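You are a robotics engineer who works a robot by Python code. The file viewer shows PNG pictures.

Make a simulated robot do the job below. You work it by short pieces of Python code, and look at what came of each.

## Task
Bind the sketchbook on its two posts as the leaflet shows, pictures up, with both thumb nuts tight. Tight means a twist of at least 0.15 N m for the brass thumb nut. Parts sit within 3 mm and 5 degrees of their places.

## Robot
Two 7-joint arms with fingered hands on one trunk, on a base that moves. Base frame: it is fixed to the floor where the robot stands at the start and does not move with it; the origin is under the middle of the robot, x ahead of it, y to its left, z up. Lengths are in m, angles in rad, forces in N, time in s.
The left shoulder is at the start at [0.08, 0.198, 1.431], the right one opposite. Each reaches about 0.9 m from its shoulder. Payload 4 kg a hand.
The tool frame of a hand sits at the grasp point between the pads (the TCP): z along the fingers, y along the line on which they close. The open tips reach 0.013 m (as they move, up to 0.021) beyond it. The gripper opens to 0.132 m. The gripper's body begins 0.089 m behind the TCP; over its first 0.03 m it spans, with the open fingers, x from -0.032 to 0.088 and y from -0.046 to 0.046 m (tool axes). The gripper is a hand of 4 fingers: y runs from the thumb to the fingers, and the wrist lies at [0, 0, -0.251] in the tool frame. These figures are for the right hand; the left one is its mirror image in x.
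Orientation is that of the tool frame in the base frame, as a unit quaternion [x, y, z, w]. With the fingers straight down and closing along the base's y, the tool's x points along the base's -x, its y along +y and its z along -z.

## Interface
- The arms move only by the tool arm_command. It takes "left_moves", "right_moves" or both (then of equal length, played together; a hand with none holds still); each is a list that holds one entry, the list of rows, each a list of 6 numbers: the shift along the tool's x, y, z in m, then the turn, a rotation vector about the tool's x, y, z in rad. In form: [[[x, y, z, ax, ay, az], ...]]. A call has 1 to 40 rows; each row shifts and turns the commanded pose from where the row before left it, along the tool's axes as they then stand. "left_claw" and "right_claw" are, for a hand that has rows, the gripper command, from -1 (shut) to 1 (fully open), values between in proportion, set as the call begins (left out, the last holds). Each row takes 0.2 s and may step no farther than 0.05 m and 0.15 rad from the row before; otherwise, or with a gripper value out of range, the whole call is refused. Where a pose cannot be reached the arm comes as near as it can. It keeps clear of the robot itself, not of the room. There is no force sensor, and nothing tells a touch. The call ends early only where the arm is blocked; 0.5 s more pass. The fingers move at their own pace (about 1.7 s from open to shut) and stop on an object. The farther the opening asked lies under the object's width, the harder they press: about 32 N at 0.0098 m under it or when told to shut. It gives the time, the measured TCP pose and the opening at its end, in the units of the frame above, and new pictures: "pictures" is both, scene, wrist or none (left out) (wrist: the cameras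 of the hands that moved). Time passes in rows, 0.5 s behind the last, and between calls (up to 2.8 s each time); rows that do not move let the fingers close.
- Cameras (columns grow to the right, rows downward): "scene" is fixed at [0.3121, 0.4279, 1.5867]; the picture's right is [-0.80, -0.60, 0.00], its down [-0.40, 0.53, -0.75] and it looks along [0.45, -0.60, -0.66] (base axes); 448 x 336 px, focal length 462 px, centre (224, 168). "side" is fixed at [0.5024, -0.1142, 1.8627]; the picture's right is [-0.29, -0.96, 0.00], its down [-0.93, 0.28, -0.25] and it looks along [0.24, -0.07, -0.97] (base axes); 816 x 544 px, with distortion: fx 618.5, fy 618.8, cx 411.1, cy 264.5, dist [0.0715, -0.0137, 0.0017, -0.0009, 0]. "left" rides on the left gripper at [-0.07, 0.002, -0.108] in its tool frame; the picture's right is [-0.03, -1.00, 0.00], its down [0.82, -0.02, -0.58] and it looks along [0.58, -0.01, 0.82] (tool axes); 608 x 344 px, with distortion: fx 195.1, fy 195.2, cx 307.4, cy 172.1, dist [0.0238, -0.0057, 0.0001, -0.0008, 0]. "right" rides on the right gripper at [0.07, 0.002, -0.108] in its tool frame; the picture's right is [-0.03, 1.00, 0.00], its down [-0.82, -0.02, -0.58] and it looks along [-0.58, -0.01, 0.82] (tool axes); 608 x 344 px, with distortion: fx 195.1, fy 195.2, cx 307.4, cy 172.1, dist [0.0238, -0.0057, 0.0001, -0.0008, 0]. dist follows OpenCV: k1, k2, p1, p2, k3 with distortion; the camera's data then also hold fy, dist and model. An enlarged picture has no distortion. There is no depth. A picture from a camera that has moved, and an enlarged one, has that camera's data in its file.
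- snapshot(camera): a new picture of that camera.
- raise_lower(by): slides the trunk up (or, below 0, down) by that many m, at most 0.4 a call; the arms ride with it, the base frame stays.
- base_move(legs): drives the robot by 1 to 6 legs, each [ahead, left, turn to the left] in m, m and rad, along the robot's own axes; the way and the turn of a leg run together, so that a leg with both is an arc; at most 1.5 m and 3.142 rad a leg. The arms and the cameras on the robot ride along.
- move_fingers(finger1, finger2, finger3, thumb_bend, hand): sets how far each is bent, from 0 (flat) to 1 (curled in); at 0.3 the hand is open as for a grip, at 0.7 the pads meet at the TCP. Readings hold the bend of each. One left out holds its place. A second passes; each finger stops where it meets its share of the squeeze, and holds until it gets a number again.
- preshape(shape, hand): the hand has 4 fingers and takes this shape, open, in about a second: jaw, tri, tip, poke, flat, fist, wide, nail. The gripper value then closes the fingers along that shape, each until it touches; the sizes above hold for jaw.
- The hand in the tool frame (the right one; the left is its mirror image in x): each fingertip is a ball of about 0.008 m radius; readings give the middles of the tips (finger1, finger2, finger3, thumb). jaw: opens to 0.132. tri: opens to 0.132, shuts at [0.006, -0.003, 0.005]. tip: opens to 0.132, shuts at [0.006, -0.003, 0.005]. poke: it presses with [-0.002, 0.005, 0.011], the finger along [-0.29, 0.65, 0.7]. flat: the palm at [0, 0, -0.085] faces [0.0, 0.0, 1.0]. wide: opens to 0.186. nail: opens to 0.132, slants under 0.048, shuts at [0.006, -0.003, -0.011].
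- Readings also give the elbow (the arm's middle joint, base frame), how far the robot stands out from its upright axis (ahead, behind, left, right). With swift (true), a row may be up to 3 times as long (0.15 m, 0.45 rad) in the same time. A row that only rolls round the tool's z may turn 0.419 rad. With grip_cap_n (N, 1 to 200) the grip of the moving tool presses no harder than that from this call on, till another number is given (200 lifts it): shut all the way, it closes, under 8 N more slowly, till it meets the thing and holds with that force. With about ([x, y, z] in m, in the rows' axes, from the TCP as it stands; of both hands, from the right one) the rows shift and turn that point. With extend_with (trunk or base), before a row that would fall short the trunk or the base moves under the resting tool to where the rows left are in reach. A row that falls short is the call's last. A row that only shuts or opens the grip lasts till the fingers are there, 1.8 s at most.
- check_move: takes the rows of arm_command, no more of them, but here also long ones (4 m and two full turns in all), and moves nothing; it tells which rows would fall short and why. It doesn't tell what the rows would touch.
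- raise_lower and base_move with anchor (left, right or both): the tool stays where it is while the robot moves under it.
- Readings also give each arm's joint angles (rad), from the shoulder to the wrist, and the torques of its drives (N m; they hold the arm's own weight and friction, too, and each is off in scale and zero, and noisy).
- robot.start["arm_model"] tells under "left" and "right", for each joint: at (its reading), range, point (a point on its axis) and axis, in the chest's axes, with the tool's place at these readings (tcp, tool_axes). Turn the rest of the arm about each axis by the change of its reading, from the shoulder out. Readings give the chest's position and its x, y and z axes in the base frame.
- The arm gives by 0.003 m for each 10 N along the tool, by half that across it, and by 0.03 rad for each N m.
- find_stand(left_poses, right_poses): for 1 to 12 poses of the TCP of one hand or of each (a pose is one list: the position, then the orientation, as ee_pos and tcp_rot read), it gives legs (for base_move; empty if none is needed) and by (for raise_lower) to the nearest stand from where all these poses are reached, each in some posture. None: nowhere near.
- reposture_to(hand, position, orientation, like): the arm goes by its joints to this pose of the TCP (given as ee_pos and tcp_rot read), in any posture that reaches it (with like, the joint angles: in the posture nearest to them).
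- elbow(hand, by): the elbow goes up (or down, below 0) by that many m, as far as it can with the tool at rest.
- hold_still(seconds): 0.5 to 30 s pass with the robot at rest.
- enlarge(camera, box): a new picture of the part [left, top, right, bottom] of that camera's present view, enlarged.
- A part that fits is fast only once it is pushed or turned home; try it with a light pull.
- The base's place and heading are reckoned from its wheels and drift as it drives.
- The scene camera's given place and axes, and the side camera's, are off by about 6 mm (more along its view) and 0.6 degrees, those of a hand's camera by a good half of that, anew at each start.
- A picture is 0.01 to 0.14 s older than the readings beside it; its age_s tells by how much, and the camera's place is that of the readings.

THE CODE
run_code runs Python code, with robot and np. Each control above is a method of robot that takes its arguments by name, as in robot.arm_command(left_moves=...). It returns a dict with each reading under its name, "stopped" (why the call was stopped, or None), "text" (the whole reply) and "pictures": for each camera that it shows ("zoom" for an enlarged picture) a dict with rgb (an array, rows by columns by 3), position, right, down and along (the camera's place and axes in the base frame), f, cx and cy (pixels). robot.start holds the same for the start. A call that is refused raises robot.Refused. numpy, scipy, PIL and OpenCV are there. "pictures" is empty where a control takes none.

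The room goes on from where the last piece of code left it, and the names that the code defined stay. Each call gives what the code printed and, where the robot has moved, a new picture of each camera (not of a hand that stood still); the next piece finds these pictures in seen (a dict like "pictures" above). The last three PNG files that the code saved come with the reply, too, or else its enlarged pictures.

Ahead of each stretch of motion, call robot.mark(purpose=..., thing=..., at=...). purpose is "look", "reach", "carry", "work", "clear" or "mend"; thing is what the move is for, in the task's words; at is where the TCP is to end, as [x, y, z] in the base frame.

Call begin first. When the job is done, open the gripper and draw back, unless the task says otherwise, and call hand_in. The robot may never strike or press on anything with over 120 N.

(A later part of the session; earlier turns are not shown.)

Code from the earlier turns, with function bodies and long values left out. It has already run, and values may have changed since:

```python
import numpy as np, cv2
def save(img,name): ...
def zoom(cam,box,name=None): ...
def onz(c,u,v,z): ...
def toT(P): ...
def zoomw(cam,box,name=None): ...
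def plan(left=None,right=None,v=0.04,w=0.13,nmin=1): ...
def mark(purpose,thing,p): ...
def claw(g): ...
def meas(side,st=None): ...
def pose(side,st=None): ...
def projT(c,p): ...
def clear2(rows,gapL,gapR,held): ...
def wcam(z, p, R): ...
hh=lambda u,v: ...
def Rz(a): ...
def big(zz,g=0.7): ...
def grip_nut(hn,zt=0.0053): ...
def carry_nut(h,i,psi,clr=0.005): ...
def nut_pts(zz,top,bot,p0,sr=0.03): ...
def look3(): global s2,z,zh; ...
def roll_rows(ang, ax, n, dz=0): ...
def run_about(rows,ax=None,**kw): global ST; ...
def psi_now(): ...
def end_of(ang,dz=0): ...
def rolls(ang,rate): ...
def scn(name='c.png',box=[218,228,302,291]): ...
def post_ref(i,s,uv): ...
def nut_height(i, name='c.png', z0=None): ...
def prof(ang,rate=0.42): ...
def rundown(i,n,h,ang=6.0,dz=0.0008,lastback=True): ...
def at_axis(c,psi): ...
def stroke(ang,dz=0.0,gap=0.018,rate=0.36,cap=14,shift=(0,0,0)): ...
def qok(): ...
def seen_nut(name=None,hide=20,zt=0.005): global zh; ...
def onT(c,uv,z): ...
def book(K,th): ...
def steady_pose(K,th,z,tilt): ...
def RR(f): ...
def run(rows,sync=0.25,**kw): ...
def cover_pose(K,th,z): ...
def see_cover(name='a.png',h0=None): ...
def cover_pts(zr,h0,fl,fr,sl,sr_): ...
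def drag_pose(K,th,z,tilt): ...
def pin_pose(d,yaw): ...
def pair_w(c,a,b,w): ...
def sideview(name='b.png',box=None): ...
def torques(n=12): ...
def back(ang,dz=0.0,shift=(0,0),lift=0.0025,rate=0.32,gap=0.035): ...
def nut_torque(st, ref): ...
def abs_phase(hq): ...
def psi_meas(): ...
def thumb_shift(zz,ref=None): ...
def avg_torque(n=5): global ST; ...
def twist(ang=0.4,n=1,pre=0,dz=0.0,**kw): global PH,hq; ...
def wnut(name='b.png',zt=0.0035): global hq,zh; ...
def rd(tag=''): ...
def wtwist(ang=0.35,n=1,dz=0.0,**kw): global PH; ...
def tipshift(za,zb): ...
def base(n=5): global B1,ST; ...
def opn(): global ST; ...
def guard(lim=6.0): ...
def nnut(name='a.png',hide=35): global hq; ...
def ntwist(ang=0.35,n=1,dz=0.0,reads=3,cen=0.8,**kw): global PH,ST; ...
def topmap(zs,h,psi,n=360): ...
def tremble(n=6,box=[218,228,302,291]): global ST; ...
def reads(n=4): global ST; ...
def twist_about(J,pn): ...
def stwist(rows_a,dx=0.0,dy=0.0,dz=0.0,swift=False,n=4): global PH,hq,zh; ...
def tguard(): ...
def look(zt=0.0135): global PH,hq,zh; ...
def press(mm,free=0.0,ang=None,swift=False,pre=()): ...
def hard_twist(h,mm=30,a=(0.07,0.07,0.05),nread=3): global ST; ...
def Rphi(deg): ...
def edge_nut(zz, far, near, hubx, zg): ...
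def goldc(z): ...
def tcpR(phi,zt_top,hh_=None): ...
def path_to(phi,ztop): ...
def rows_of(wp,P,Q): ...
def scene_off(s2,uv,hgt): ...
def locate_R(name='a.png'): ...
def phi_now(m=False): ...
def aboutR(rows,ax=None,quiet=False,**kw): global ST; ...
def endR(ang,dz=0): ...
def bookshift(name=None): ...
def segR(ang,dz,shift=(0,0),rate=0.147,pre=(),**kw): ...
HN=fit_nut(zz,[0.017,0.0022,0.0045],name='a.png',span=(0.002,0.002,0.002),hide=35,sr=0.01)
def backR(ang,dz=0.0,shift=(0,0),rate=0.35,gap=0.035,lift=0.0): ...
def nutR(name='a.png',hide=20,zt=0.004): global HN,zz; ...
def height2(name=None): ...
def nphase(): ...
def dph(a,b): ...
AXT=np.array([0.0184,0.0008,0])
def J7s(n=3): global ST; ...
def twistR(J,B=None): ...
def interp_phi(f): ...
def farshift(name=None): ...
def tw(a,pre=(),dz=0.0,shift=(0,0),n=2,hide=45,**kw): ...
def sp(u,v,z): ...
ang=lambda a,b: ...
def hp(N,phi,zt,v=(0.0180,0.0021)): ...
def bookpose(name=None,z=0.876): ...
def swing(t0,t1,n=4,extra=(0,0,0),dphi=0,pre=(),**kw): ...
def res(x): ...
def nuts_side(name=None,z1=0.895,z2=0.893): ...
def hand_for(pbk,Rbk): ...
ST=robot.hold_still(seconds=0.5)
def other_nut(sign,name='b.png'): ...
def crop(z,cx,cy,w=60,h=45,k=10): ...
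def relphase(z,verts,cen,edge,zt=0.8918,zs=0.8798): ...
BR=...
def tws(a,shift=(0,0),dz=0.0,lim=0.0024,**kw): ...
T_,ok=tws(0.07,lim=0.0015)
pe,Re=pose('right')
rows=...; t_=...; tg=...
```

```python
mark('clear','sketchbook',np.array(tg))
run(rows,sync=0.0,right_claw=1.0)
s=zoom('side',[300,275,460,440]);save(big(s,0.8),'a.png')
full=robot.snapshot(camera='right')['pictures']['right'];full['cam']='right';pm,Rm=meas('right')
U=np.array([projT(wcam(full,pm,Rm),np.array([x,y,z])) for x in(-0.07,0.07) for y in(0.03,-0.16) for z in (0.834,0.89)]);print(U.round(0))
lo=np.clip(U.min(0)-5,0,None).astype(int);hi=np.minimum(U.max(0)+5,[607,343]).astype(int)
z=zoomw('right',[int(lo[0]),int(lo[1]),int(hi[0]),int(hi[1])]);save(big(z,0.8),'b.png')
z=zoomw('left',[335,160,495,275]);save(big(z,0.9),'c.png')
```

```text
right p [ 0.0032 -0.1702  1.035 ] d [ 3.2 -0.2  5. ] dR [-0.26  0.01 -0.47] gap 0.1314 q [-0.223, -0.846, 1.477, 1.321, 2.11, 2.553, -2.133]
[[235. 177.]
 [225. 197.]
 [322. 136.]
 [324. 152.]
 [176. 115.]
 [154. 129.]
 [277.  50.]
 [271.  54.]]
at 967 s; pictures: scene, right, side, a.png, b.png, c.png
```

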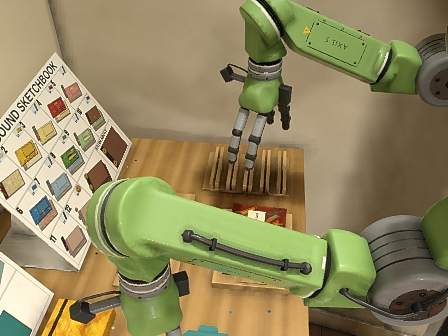

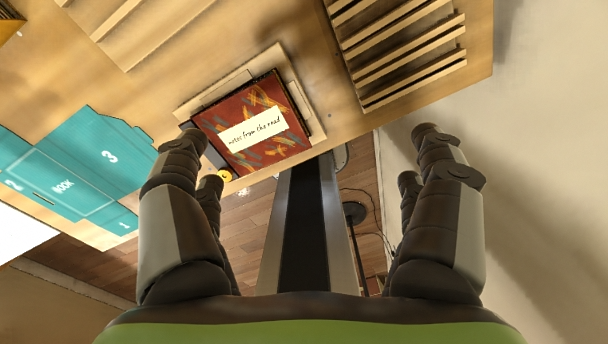

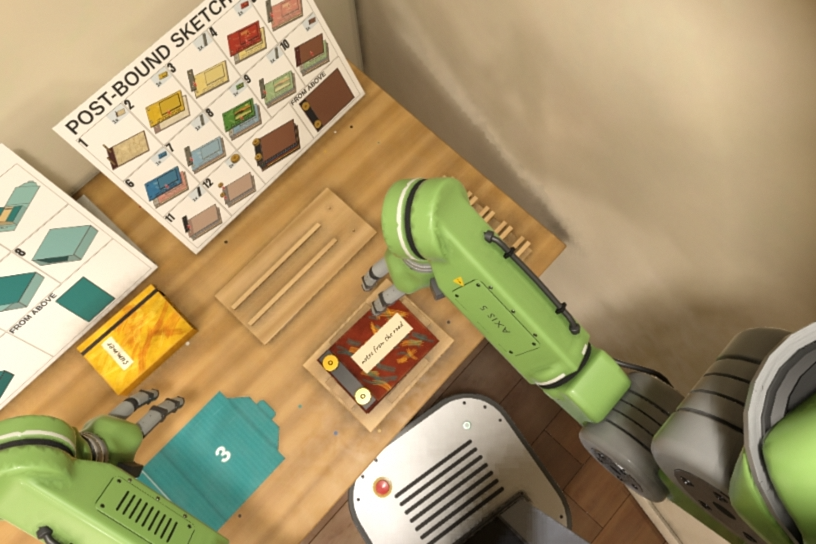

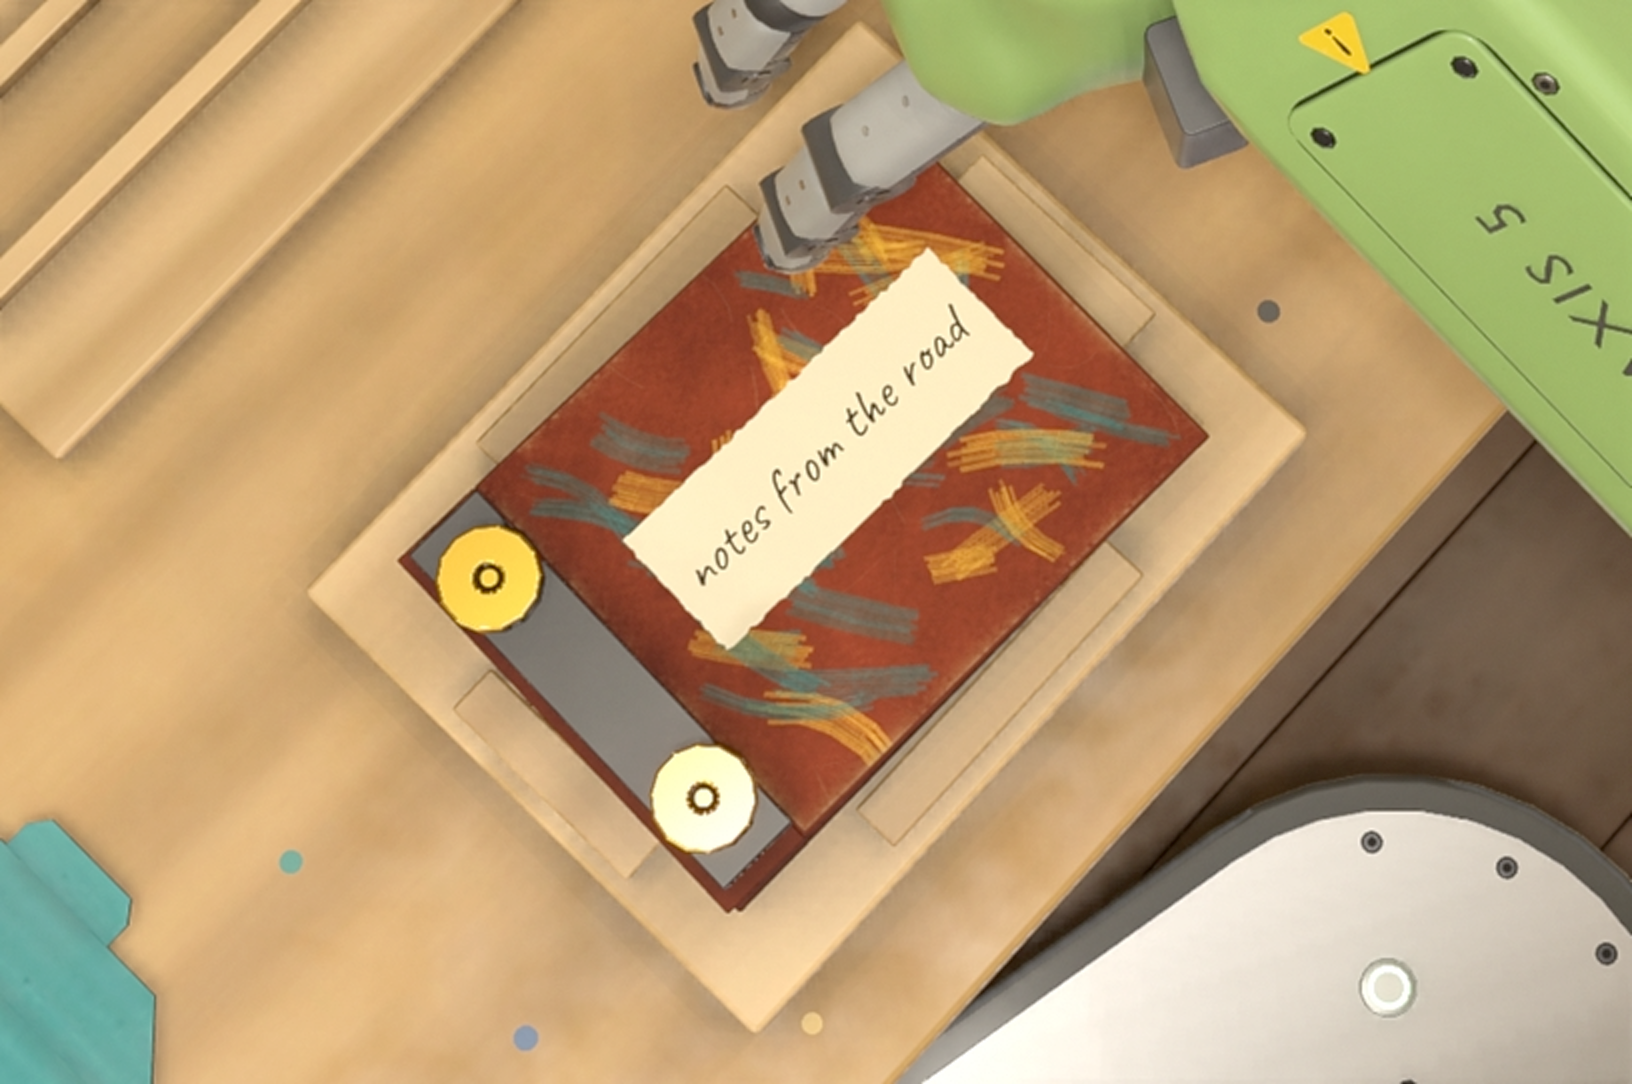

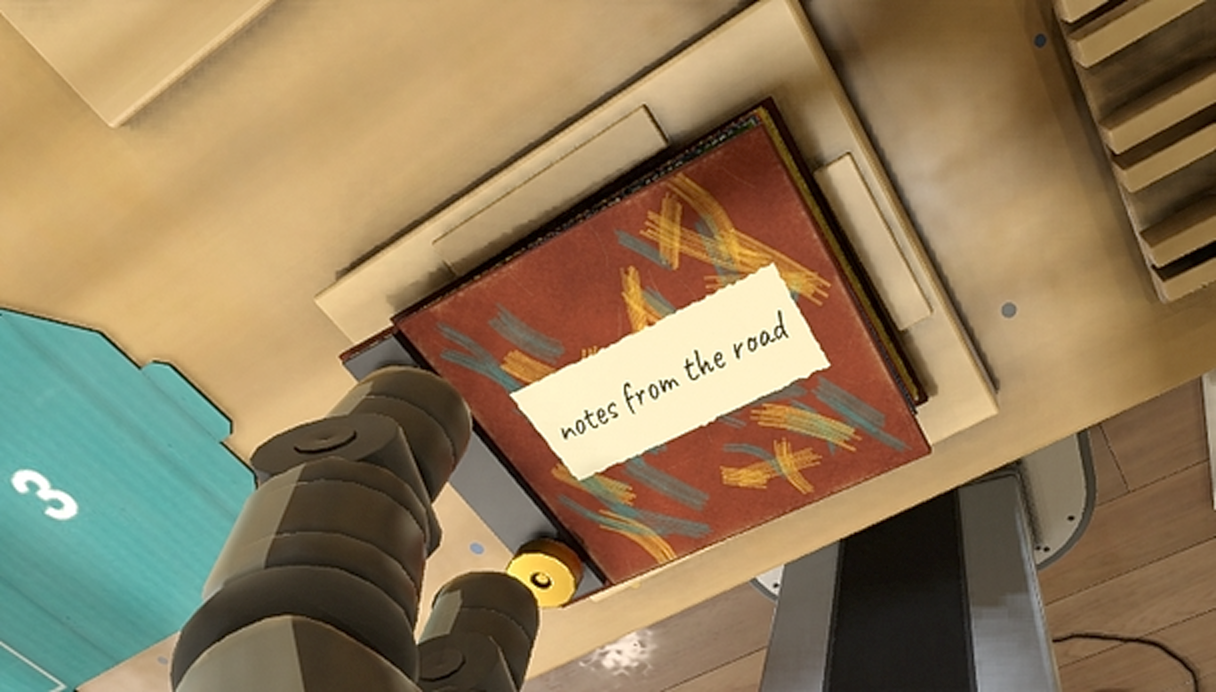

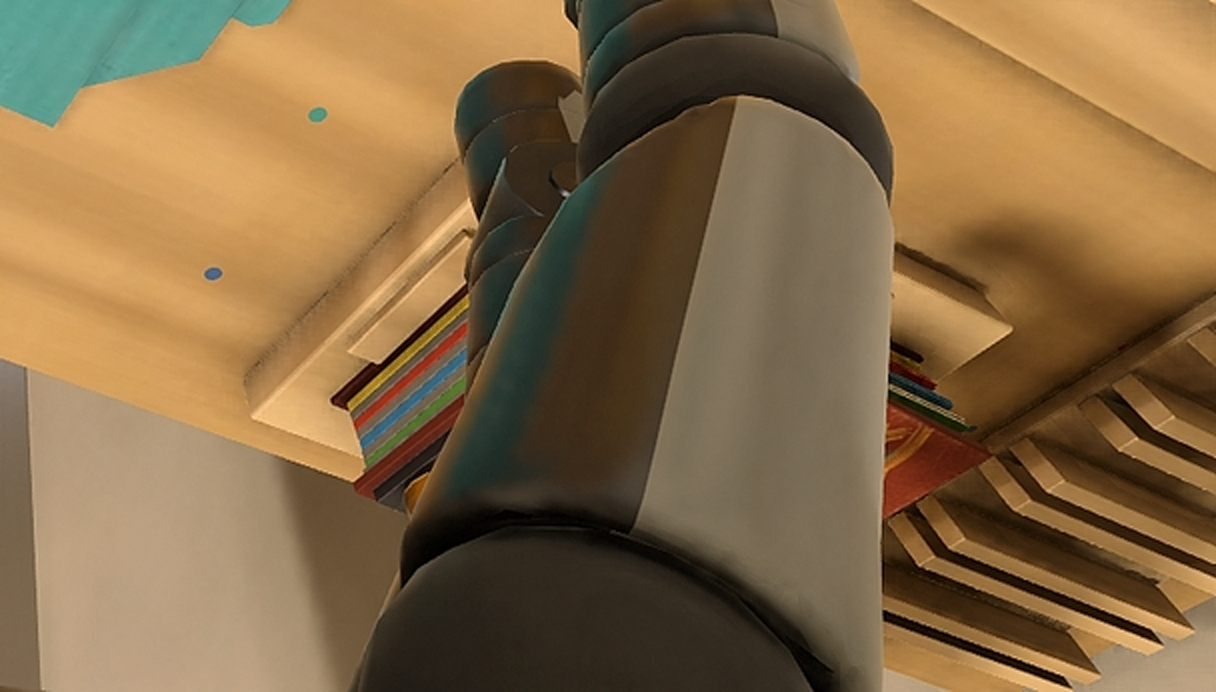

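```python
z=zoomw('right',[int(lo[0]),int(lo[1]),int(hi[0]),int(hi[1])]);c=wcam(z,pm,Rm)
P=lambda u,v,h:onT(c,(u,v),h)[:2]*1000
bP,bM=P(771,98,0.8382),P(927,402,0.8382);fP,fM=P(760,122,0.8745),P(931,451,0.8745);cP,cM=P(394,320,0.8745),P(610,585,0.8745)
yw=lambda a,b:np.degrees(np.arctan2(*(a-b)[::-1]))
print('back far edge',bP.round(1),bM.round(1),'yaw %.1f w %.1f'%(yw(bP,bM),np.linalg.norm(bP-bM)))
print('front far edge',fP.round(1),fM.round(1),'yaw %.1f w %.1f'%(yw(fP,fM),np.linalg.norm(fP-fM)),'mid diff',((fP+fM-bP-bM)/2).round(1))
S=lambda u,v,h:toT(onz(s,*hh(u,v),h))[:2]*1000
n1_,n2_=S(488,578,0.8915),S(703,797,0.8915);print('posts',n1_.round(1),n2_.round(1),'yaw %.1f'%yw(n1_,n2_))
a,b,d=S(398,560,0.8745),S(731,913,0.8745),S(1208,436,0.8745);print('cover',a.round(1),b.round(1),d.round(1),'yaw %.1f'%yw(a,b),'long edge %.1f'%(yw(b,d)-90))
mid=(n1_+n2_)/2;Rb2=Rz(np.radians(yw(n1_,n2_)))[:2,:2];print('cover centre on the posts',(Rb2.T@((a+d)/2-mid)).round(1),'spine middle',(Rb2.T@((a+b)/2-mid)).round(1))
sa,sb,sc=S(410,556,0.8798),S(724,889,0.8798),S(477,492,0.8798);print('strip centre on the posts',(Rb2.T@((sb+sc)/2-mid)).round(1),'yaw %.1f'%yw(sa,sb))
z2=zoomw('right',[255,55,325,150]);save(big(z2,0.7),'b.png')
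z3=zoom('side',[225,20,385,185]);save(big(z3,1.0),'a.png')
```

```text
back far edge [  53.9 -148.2] [ -60.4 -144.3] yaw -2.0 w 114.3
front far edge [  51.9 -148.8] [ -62.3 -144.1] yaw -2.4 w 114.3 mid diff [-1.9 -0.2]
posts [38.1 -0.7] [-34.    1.2] yaw -1.6
cover [59.7 11.2] [-55.9  16.3] [ -62.8 -142.9] yaw -2.5 long edge -2.5
cover centre on the posts [ -1.8 -66.2] spine middle [-0.5 13.5]
strip centre on the posts [ 0.5 -0.2] yaw -2.6
at 967 s; pictures: b.png, a.png
```

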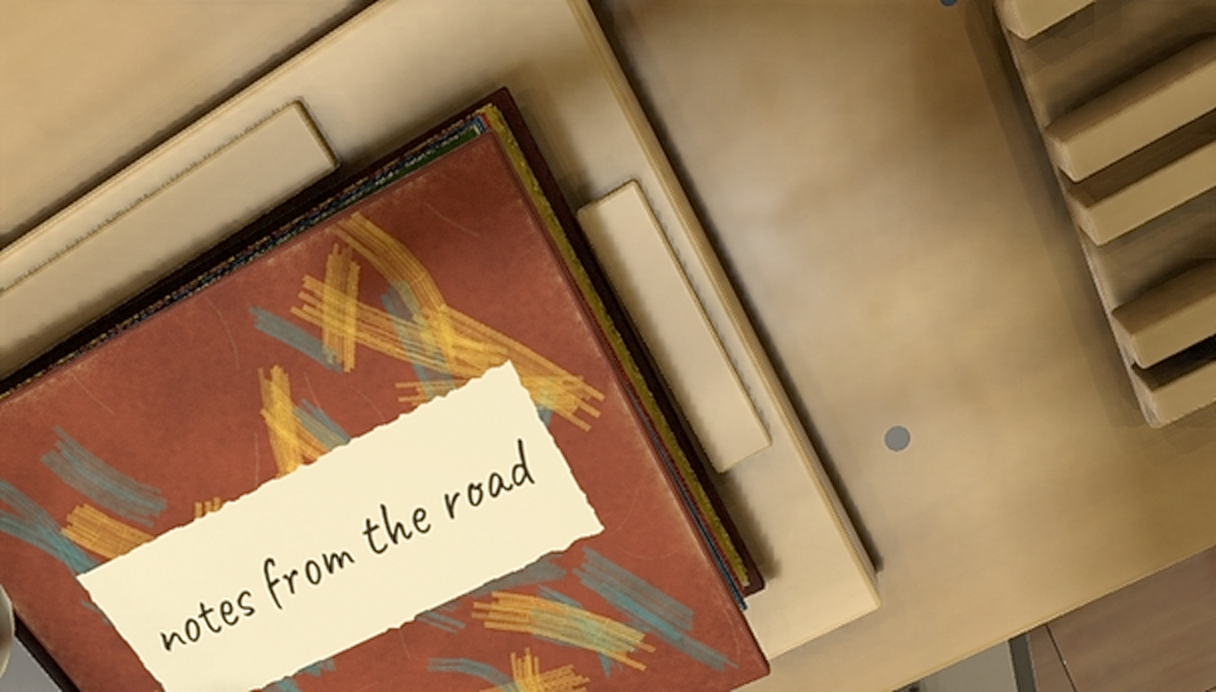

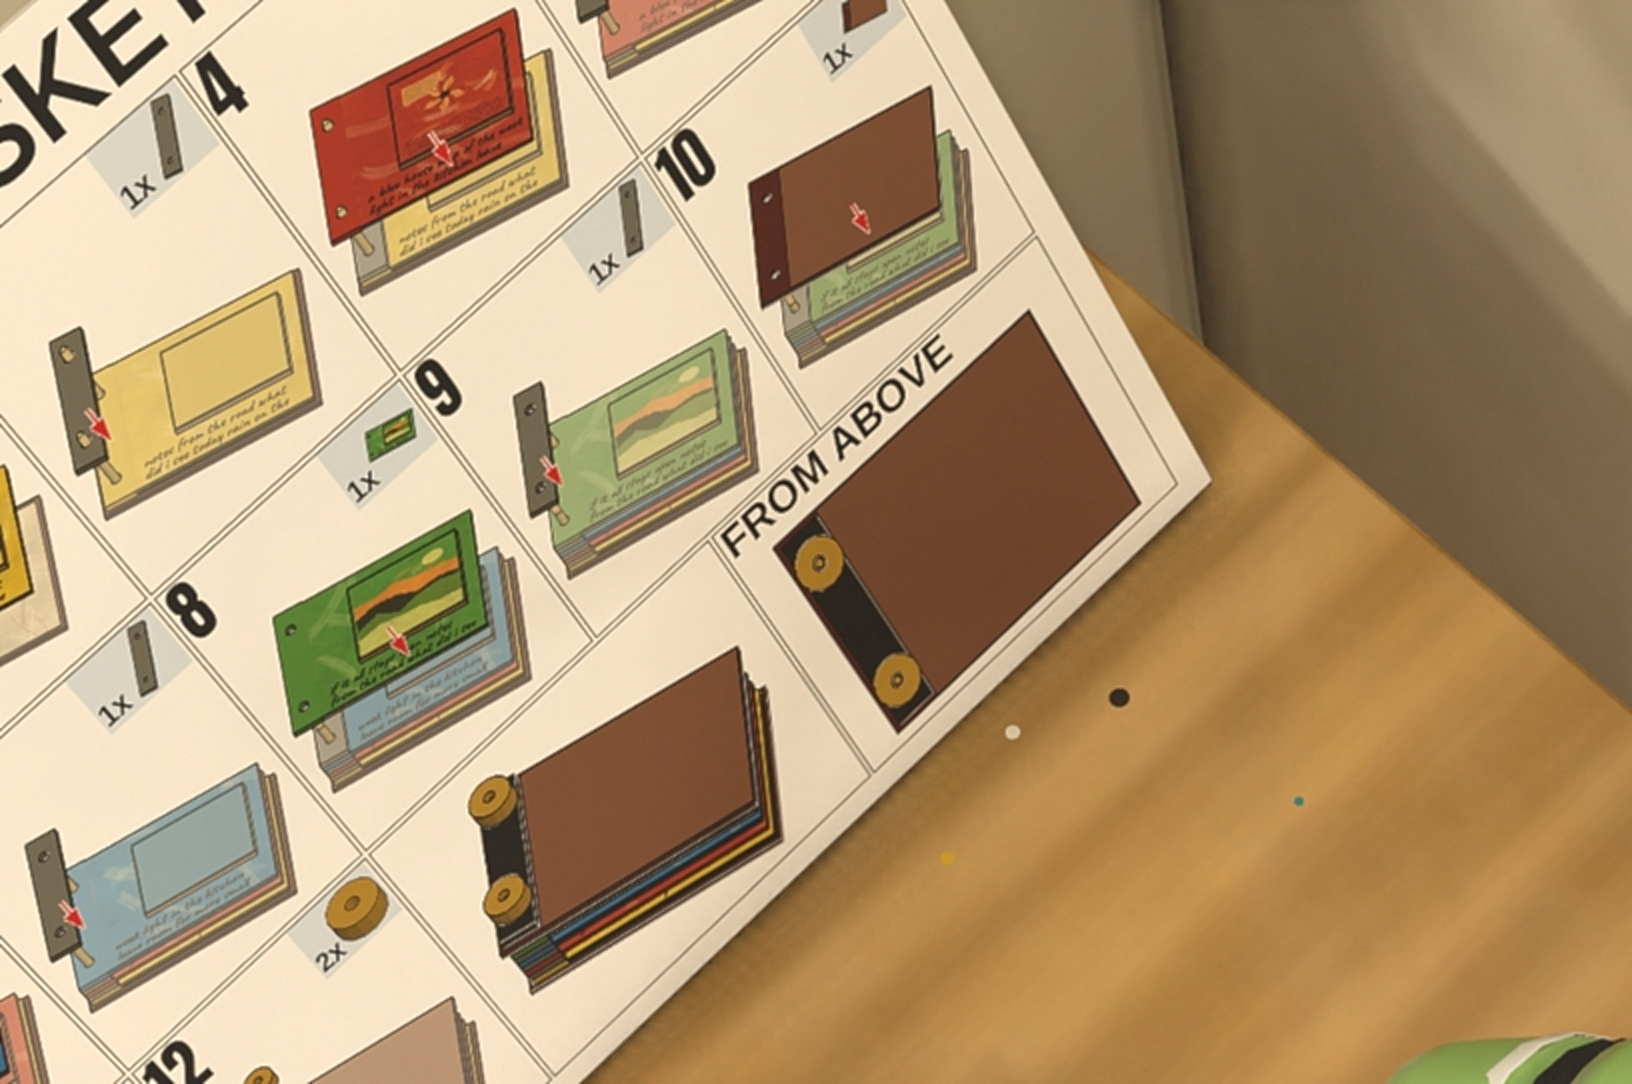

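```python
from PIL import Image
r1 = robot.snapshot(camera="side")
r2 = robot.snapshot(camera="scene")
Image.fromarray(r1["pictures"]["side"]["rgb"]).save("final_side.png")
Image.fromarray(r2["pictures"]["scene"]["rgb"]).resize((896,672), Image.LANCZOS).save("final_scene.png")
print(r1["text"][:1500])
```

```text
taken
at 967 s; pictures: final_side.png, final_scene.png
```

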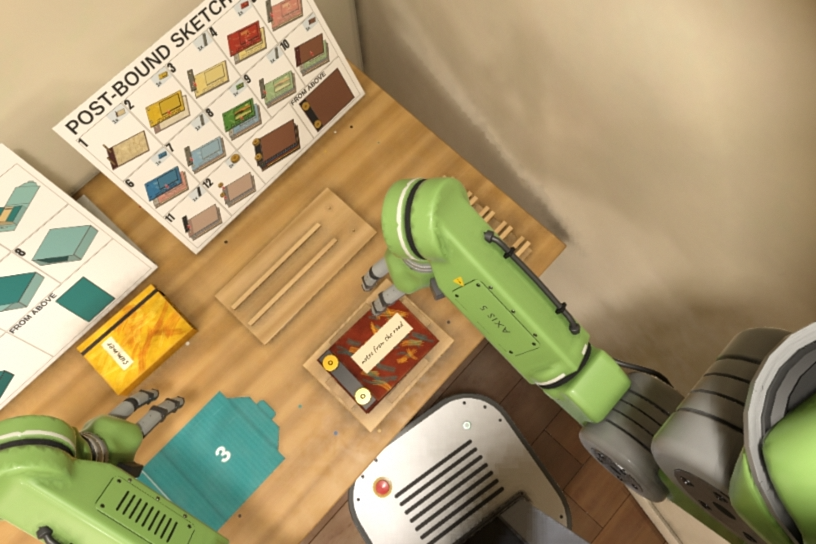

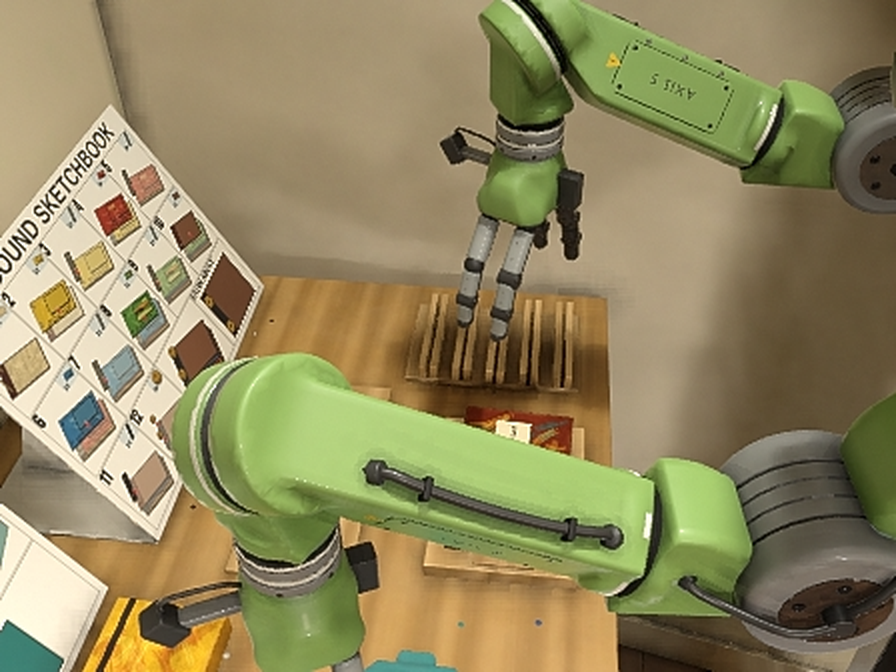

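Request:
hand_in()

```text
Handed in.
```

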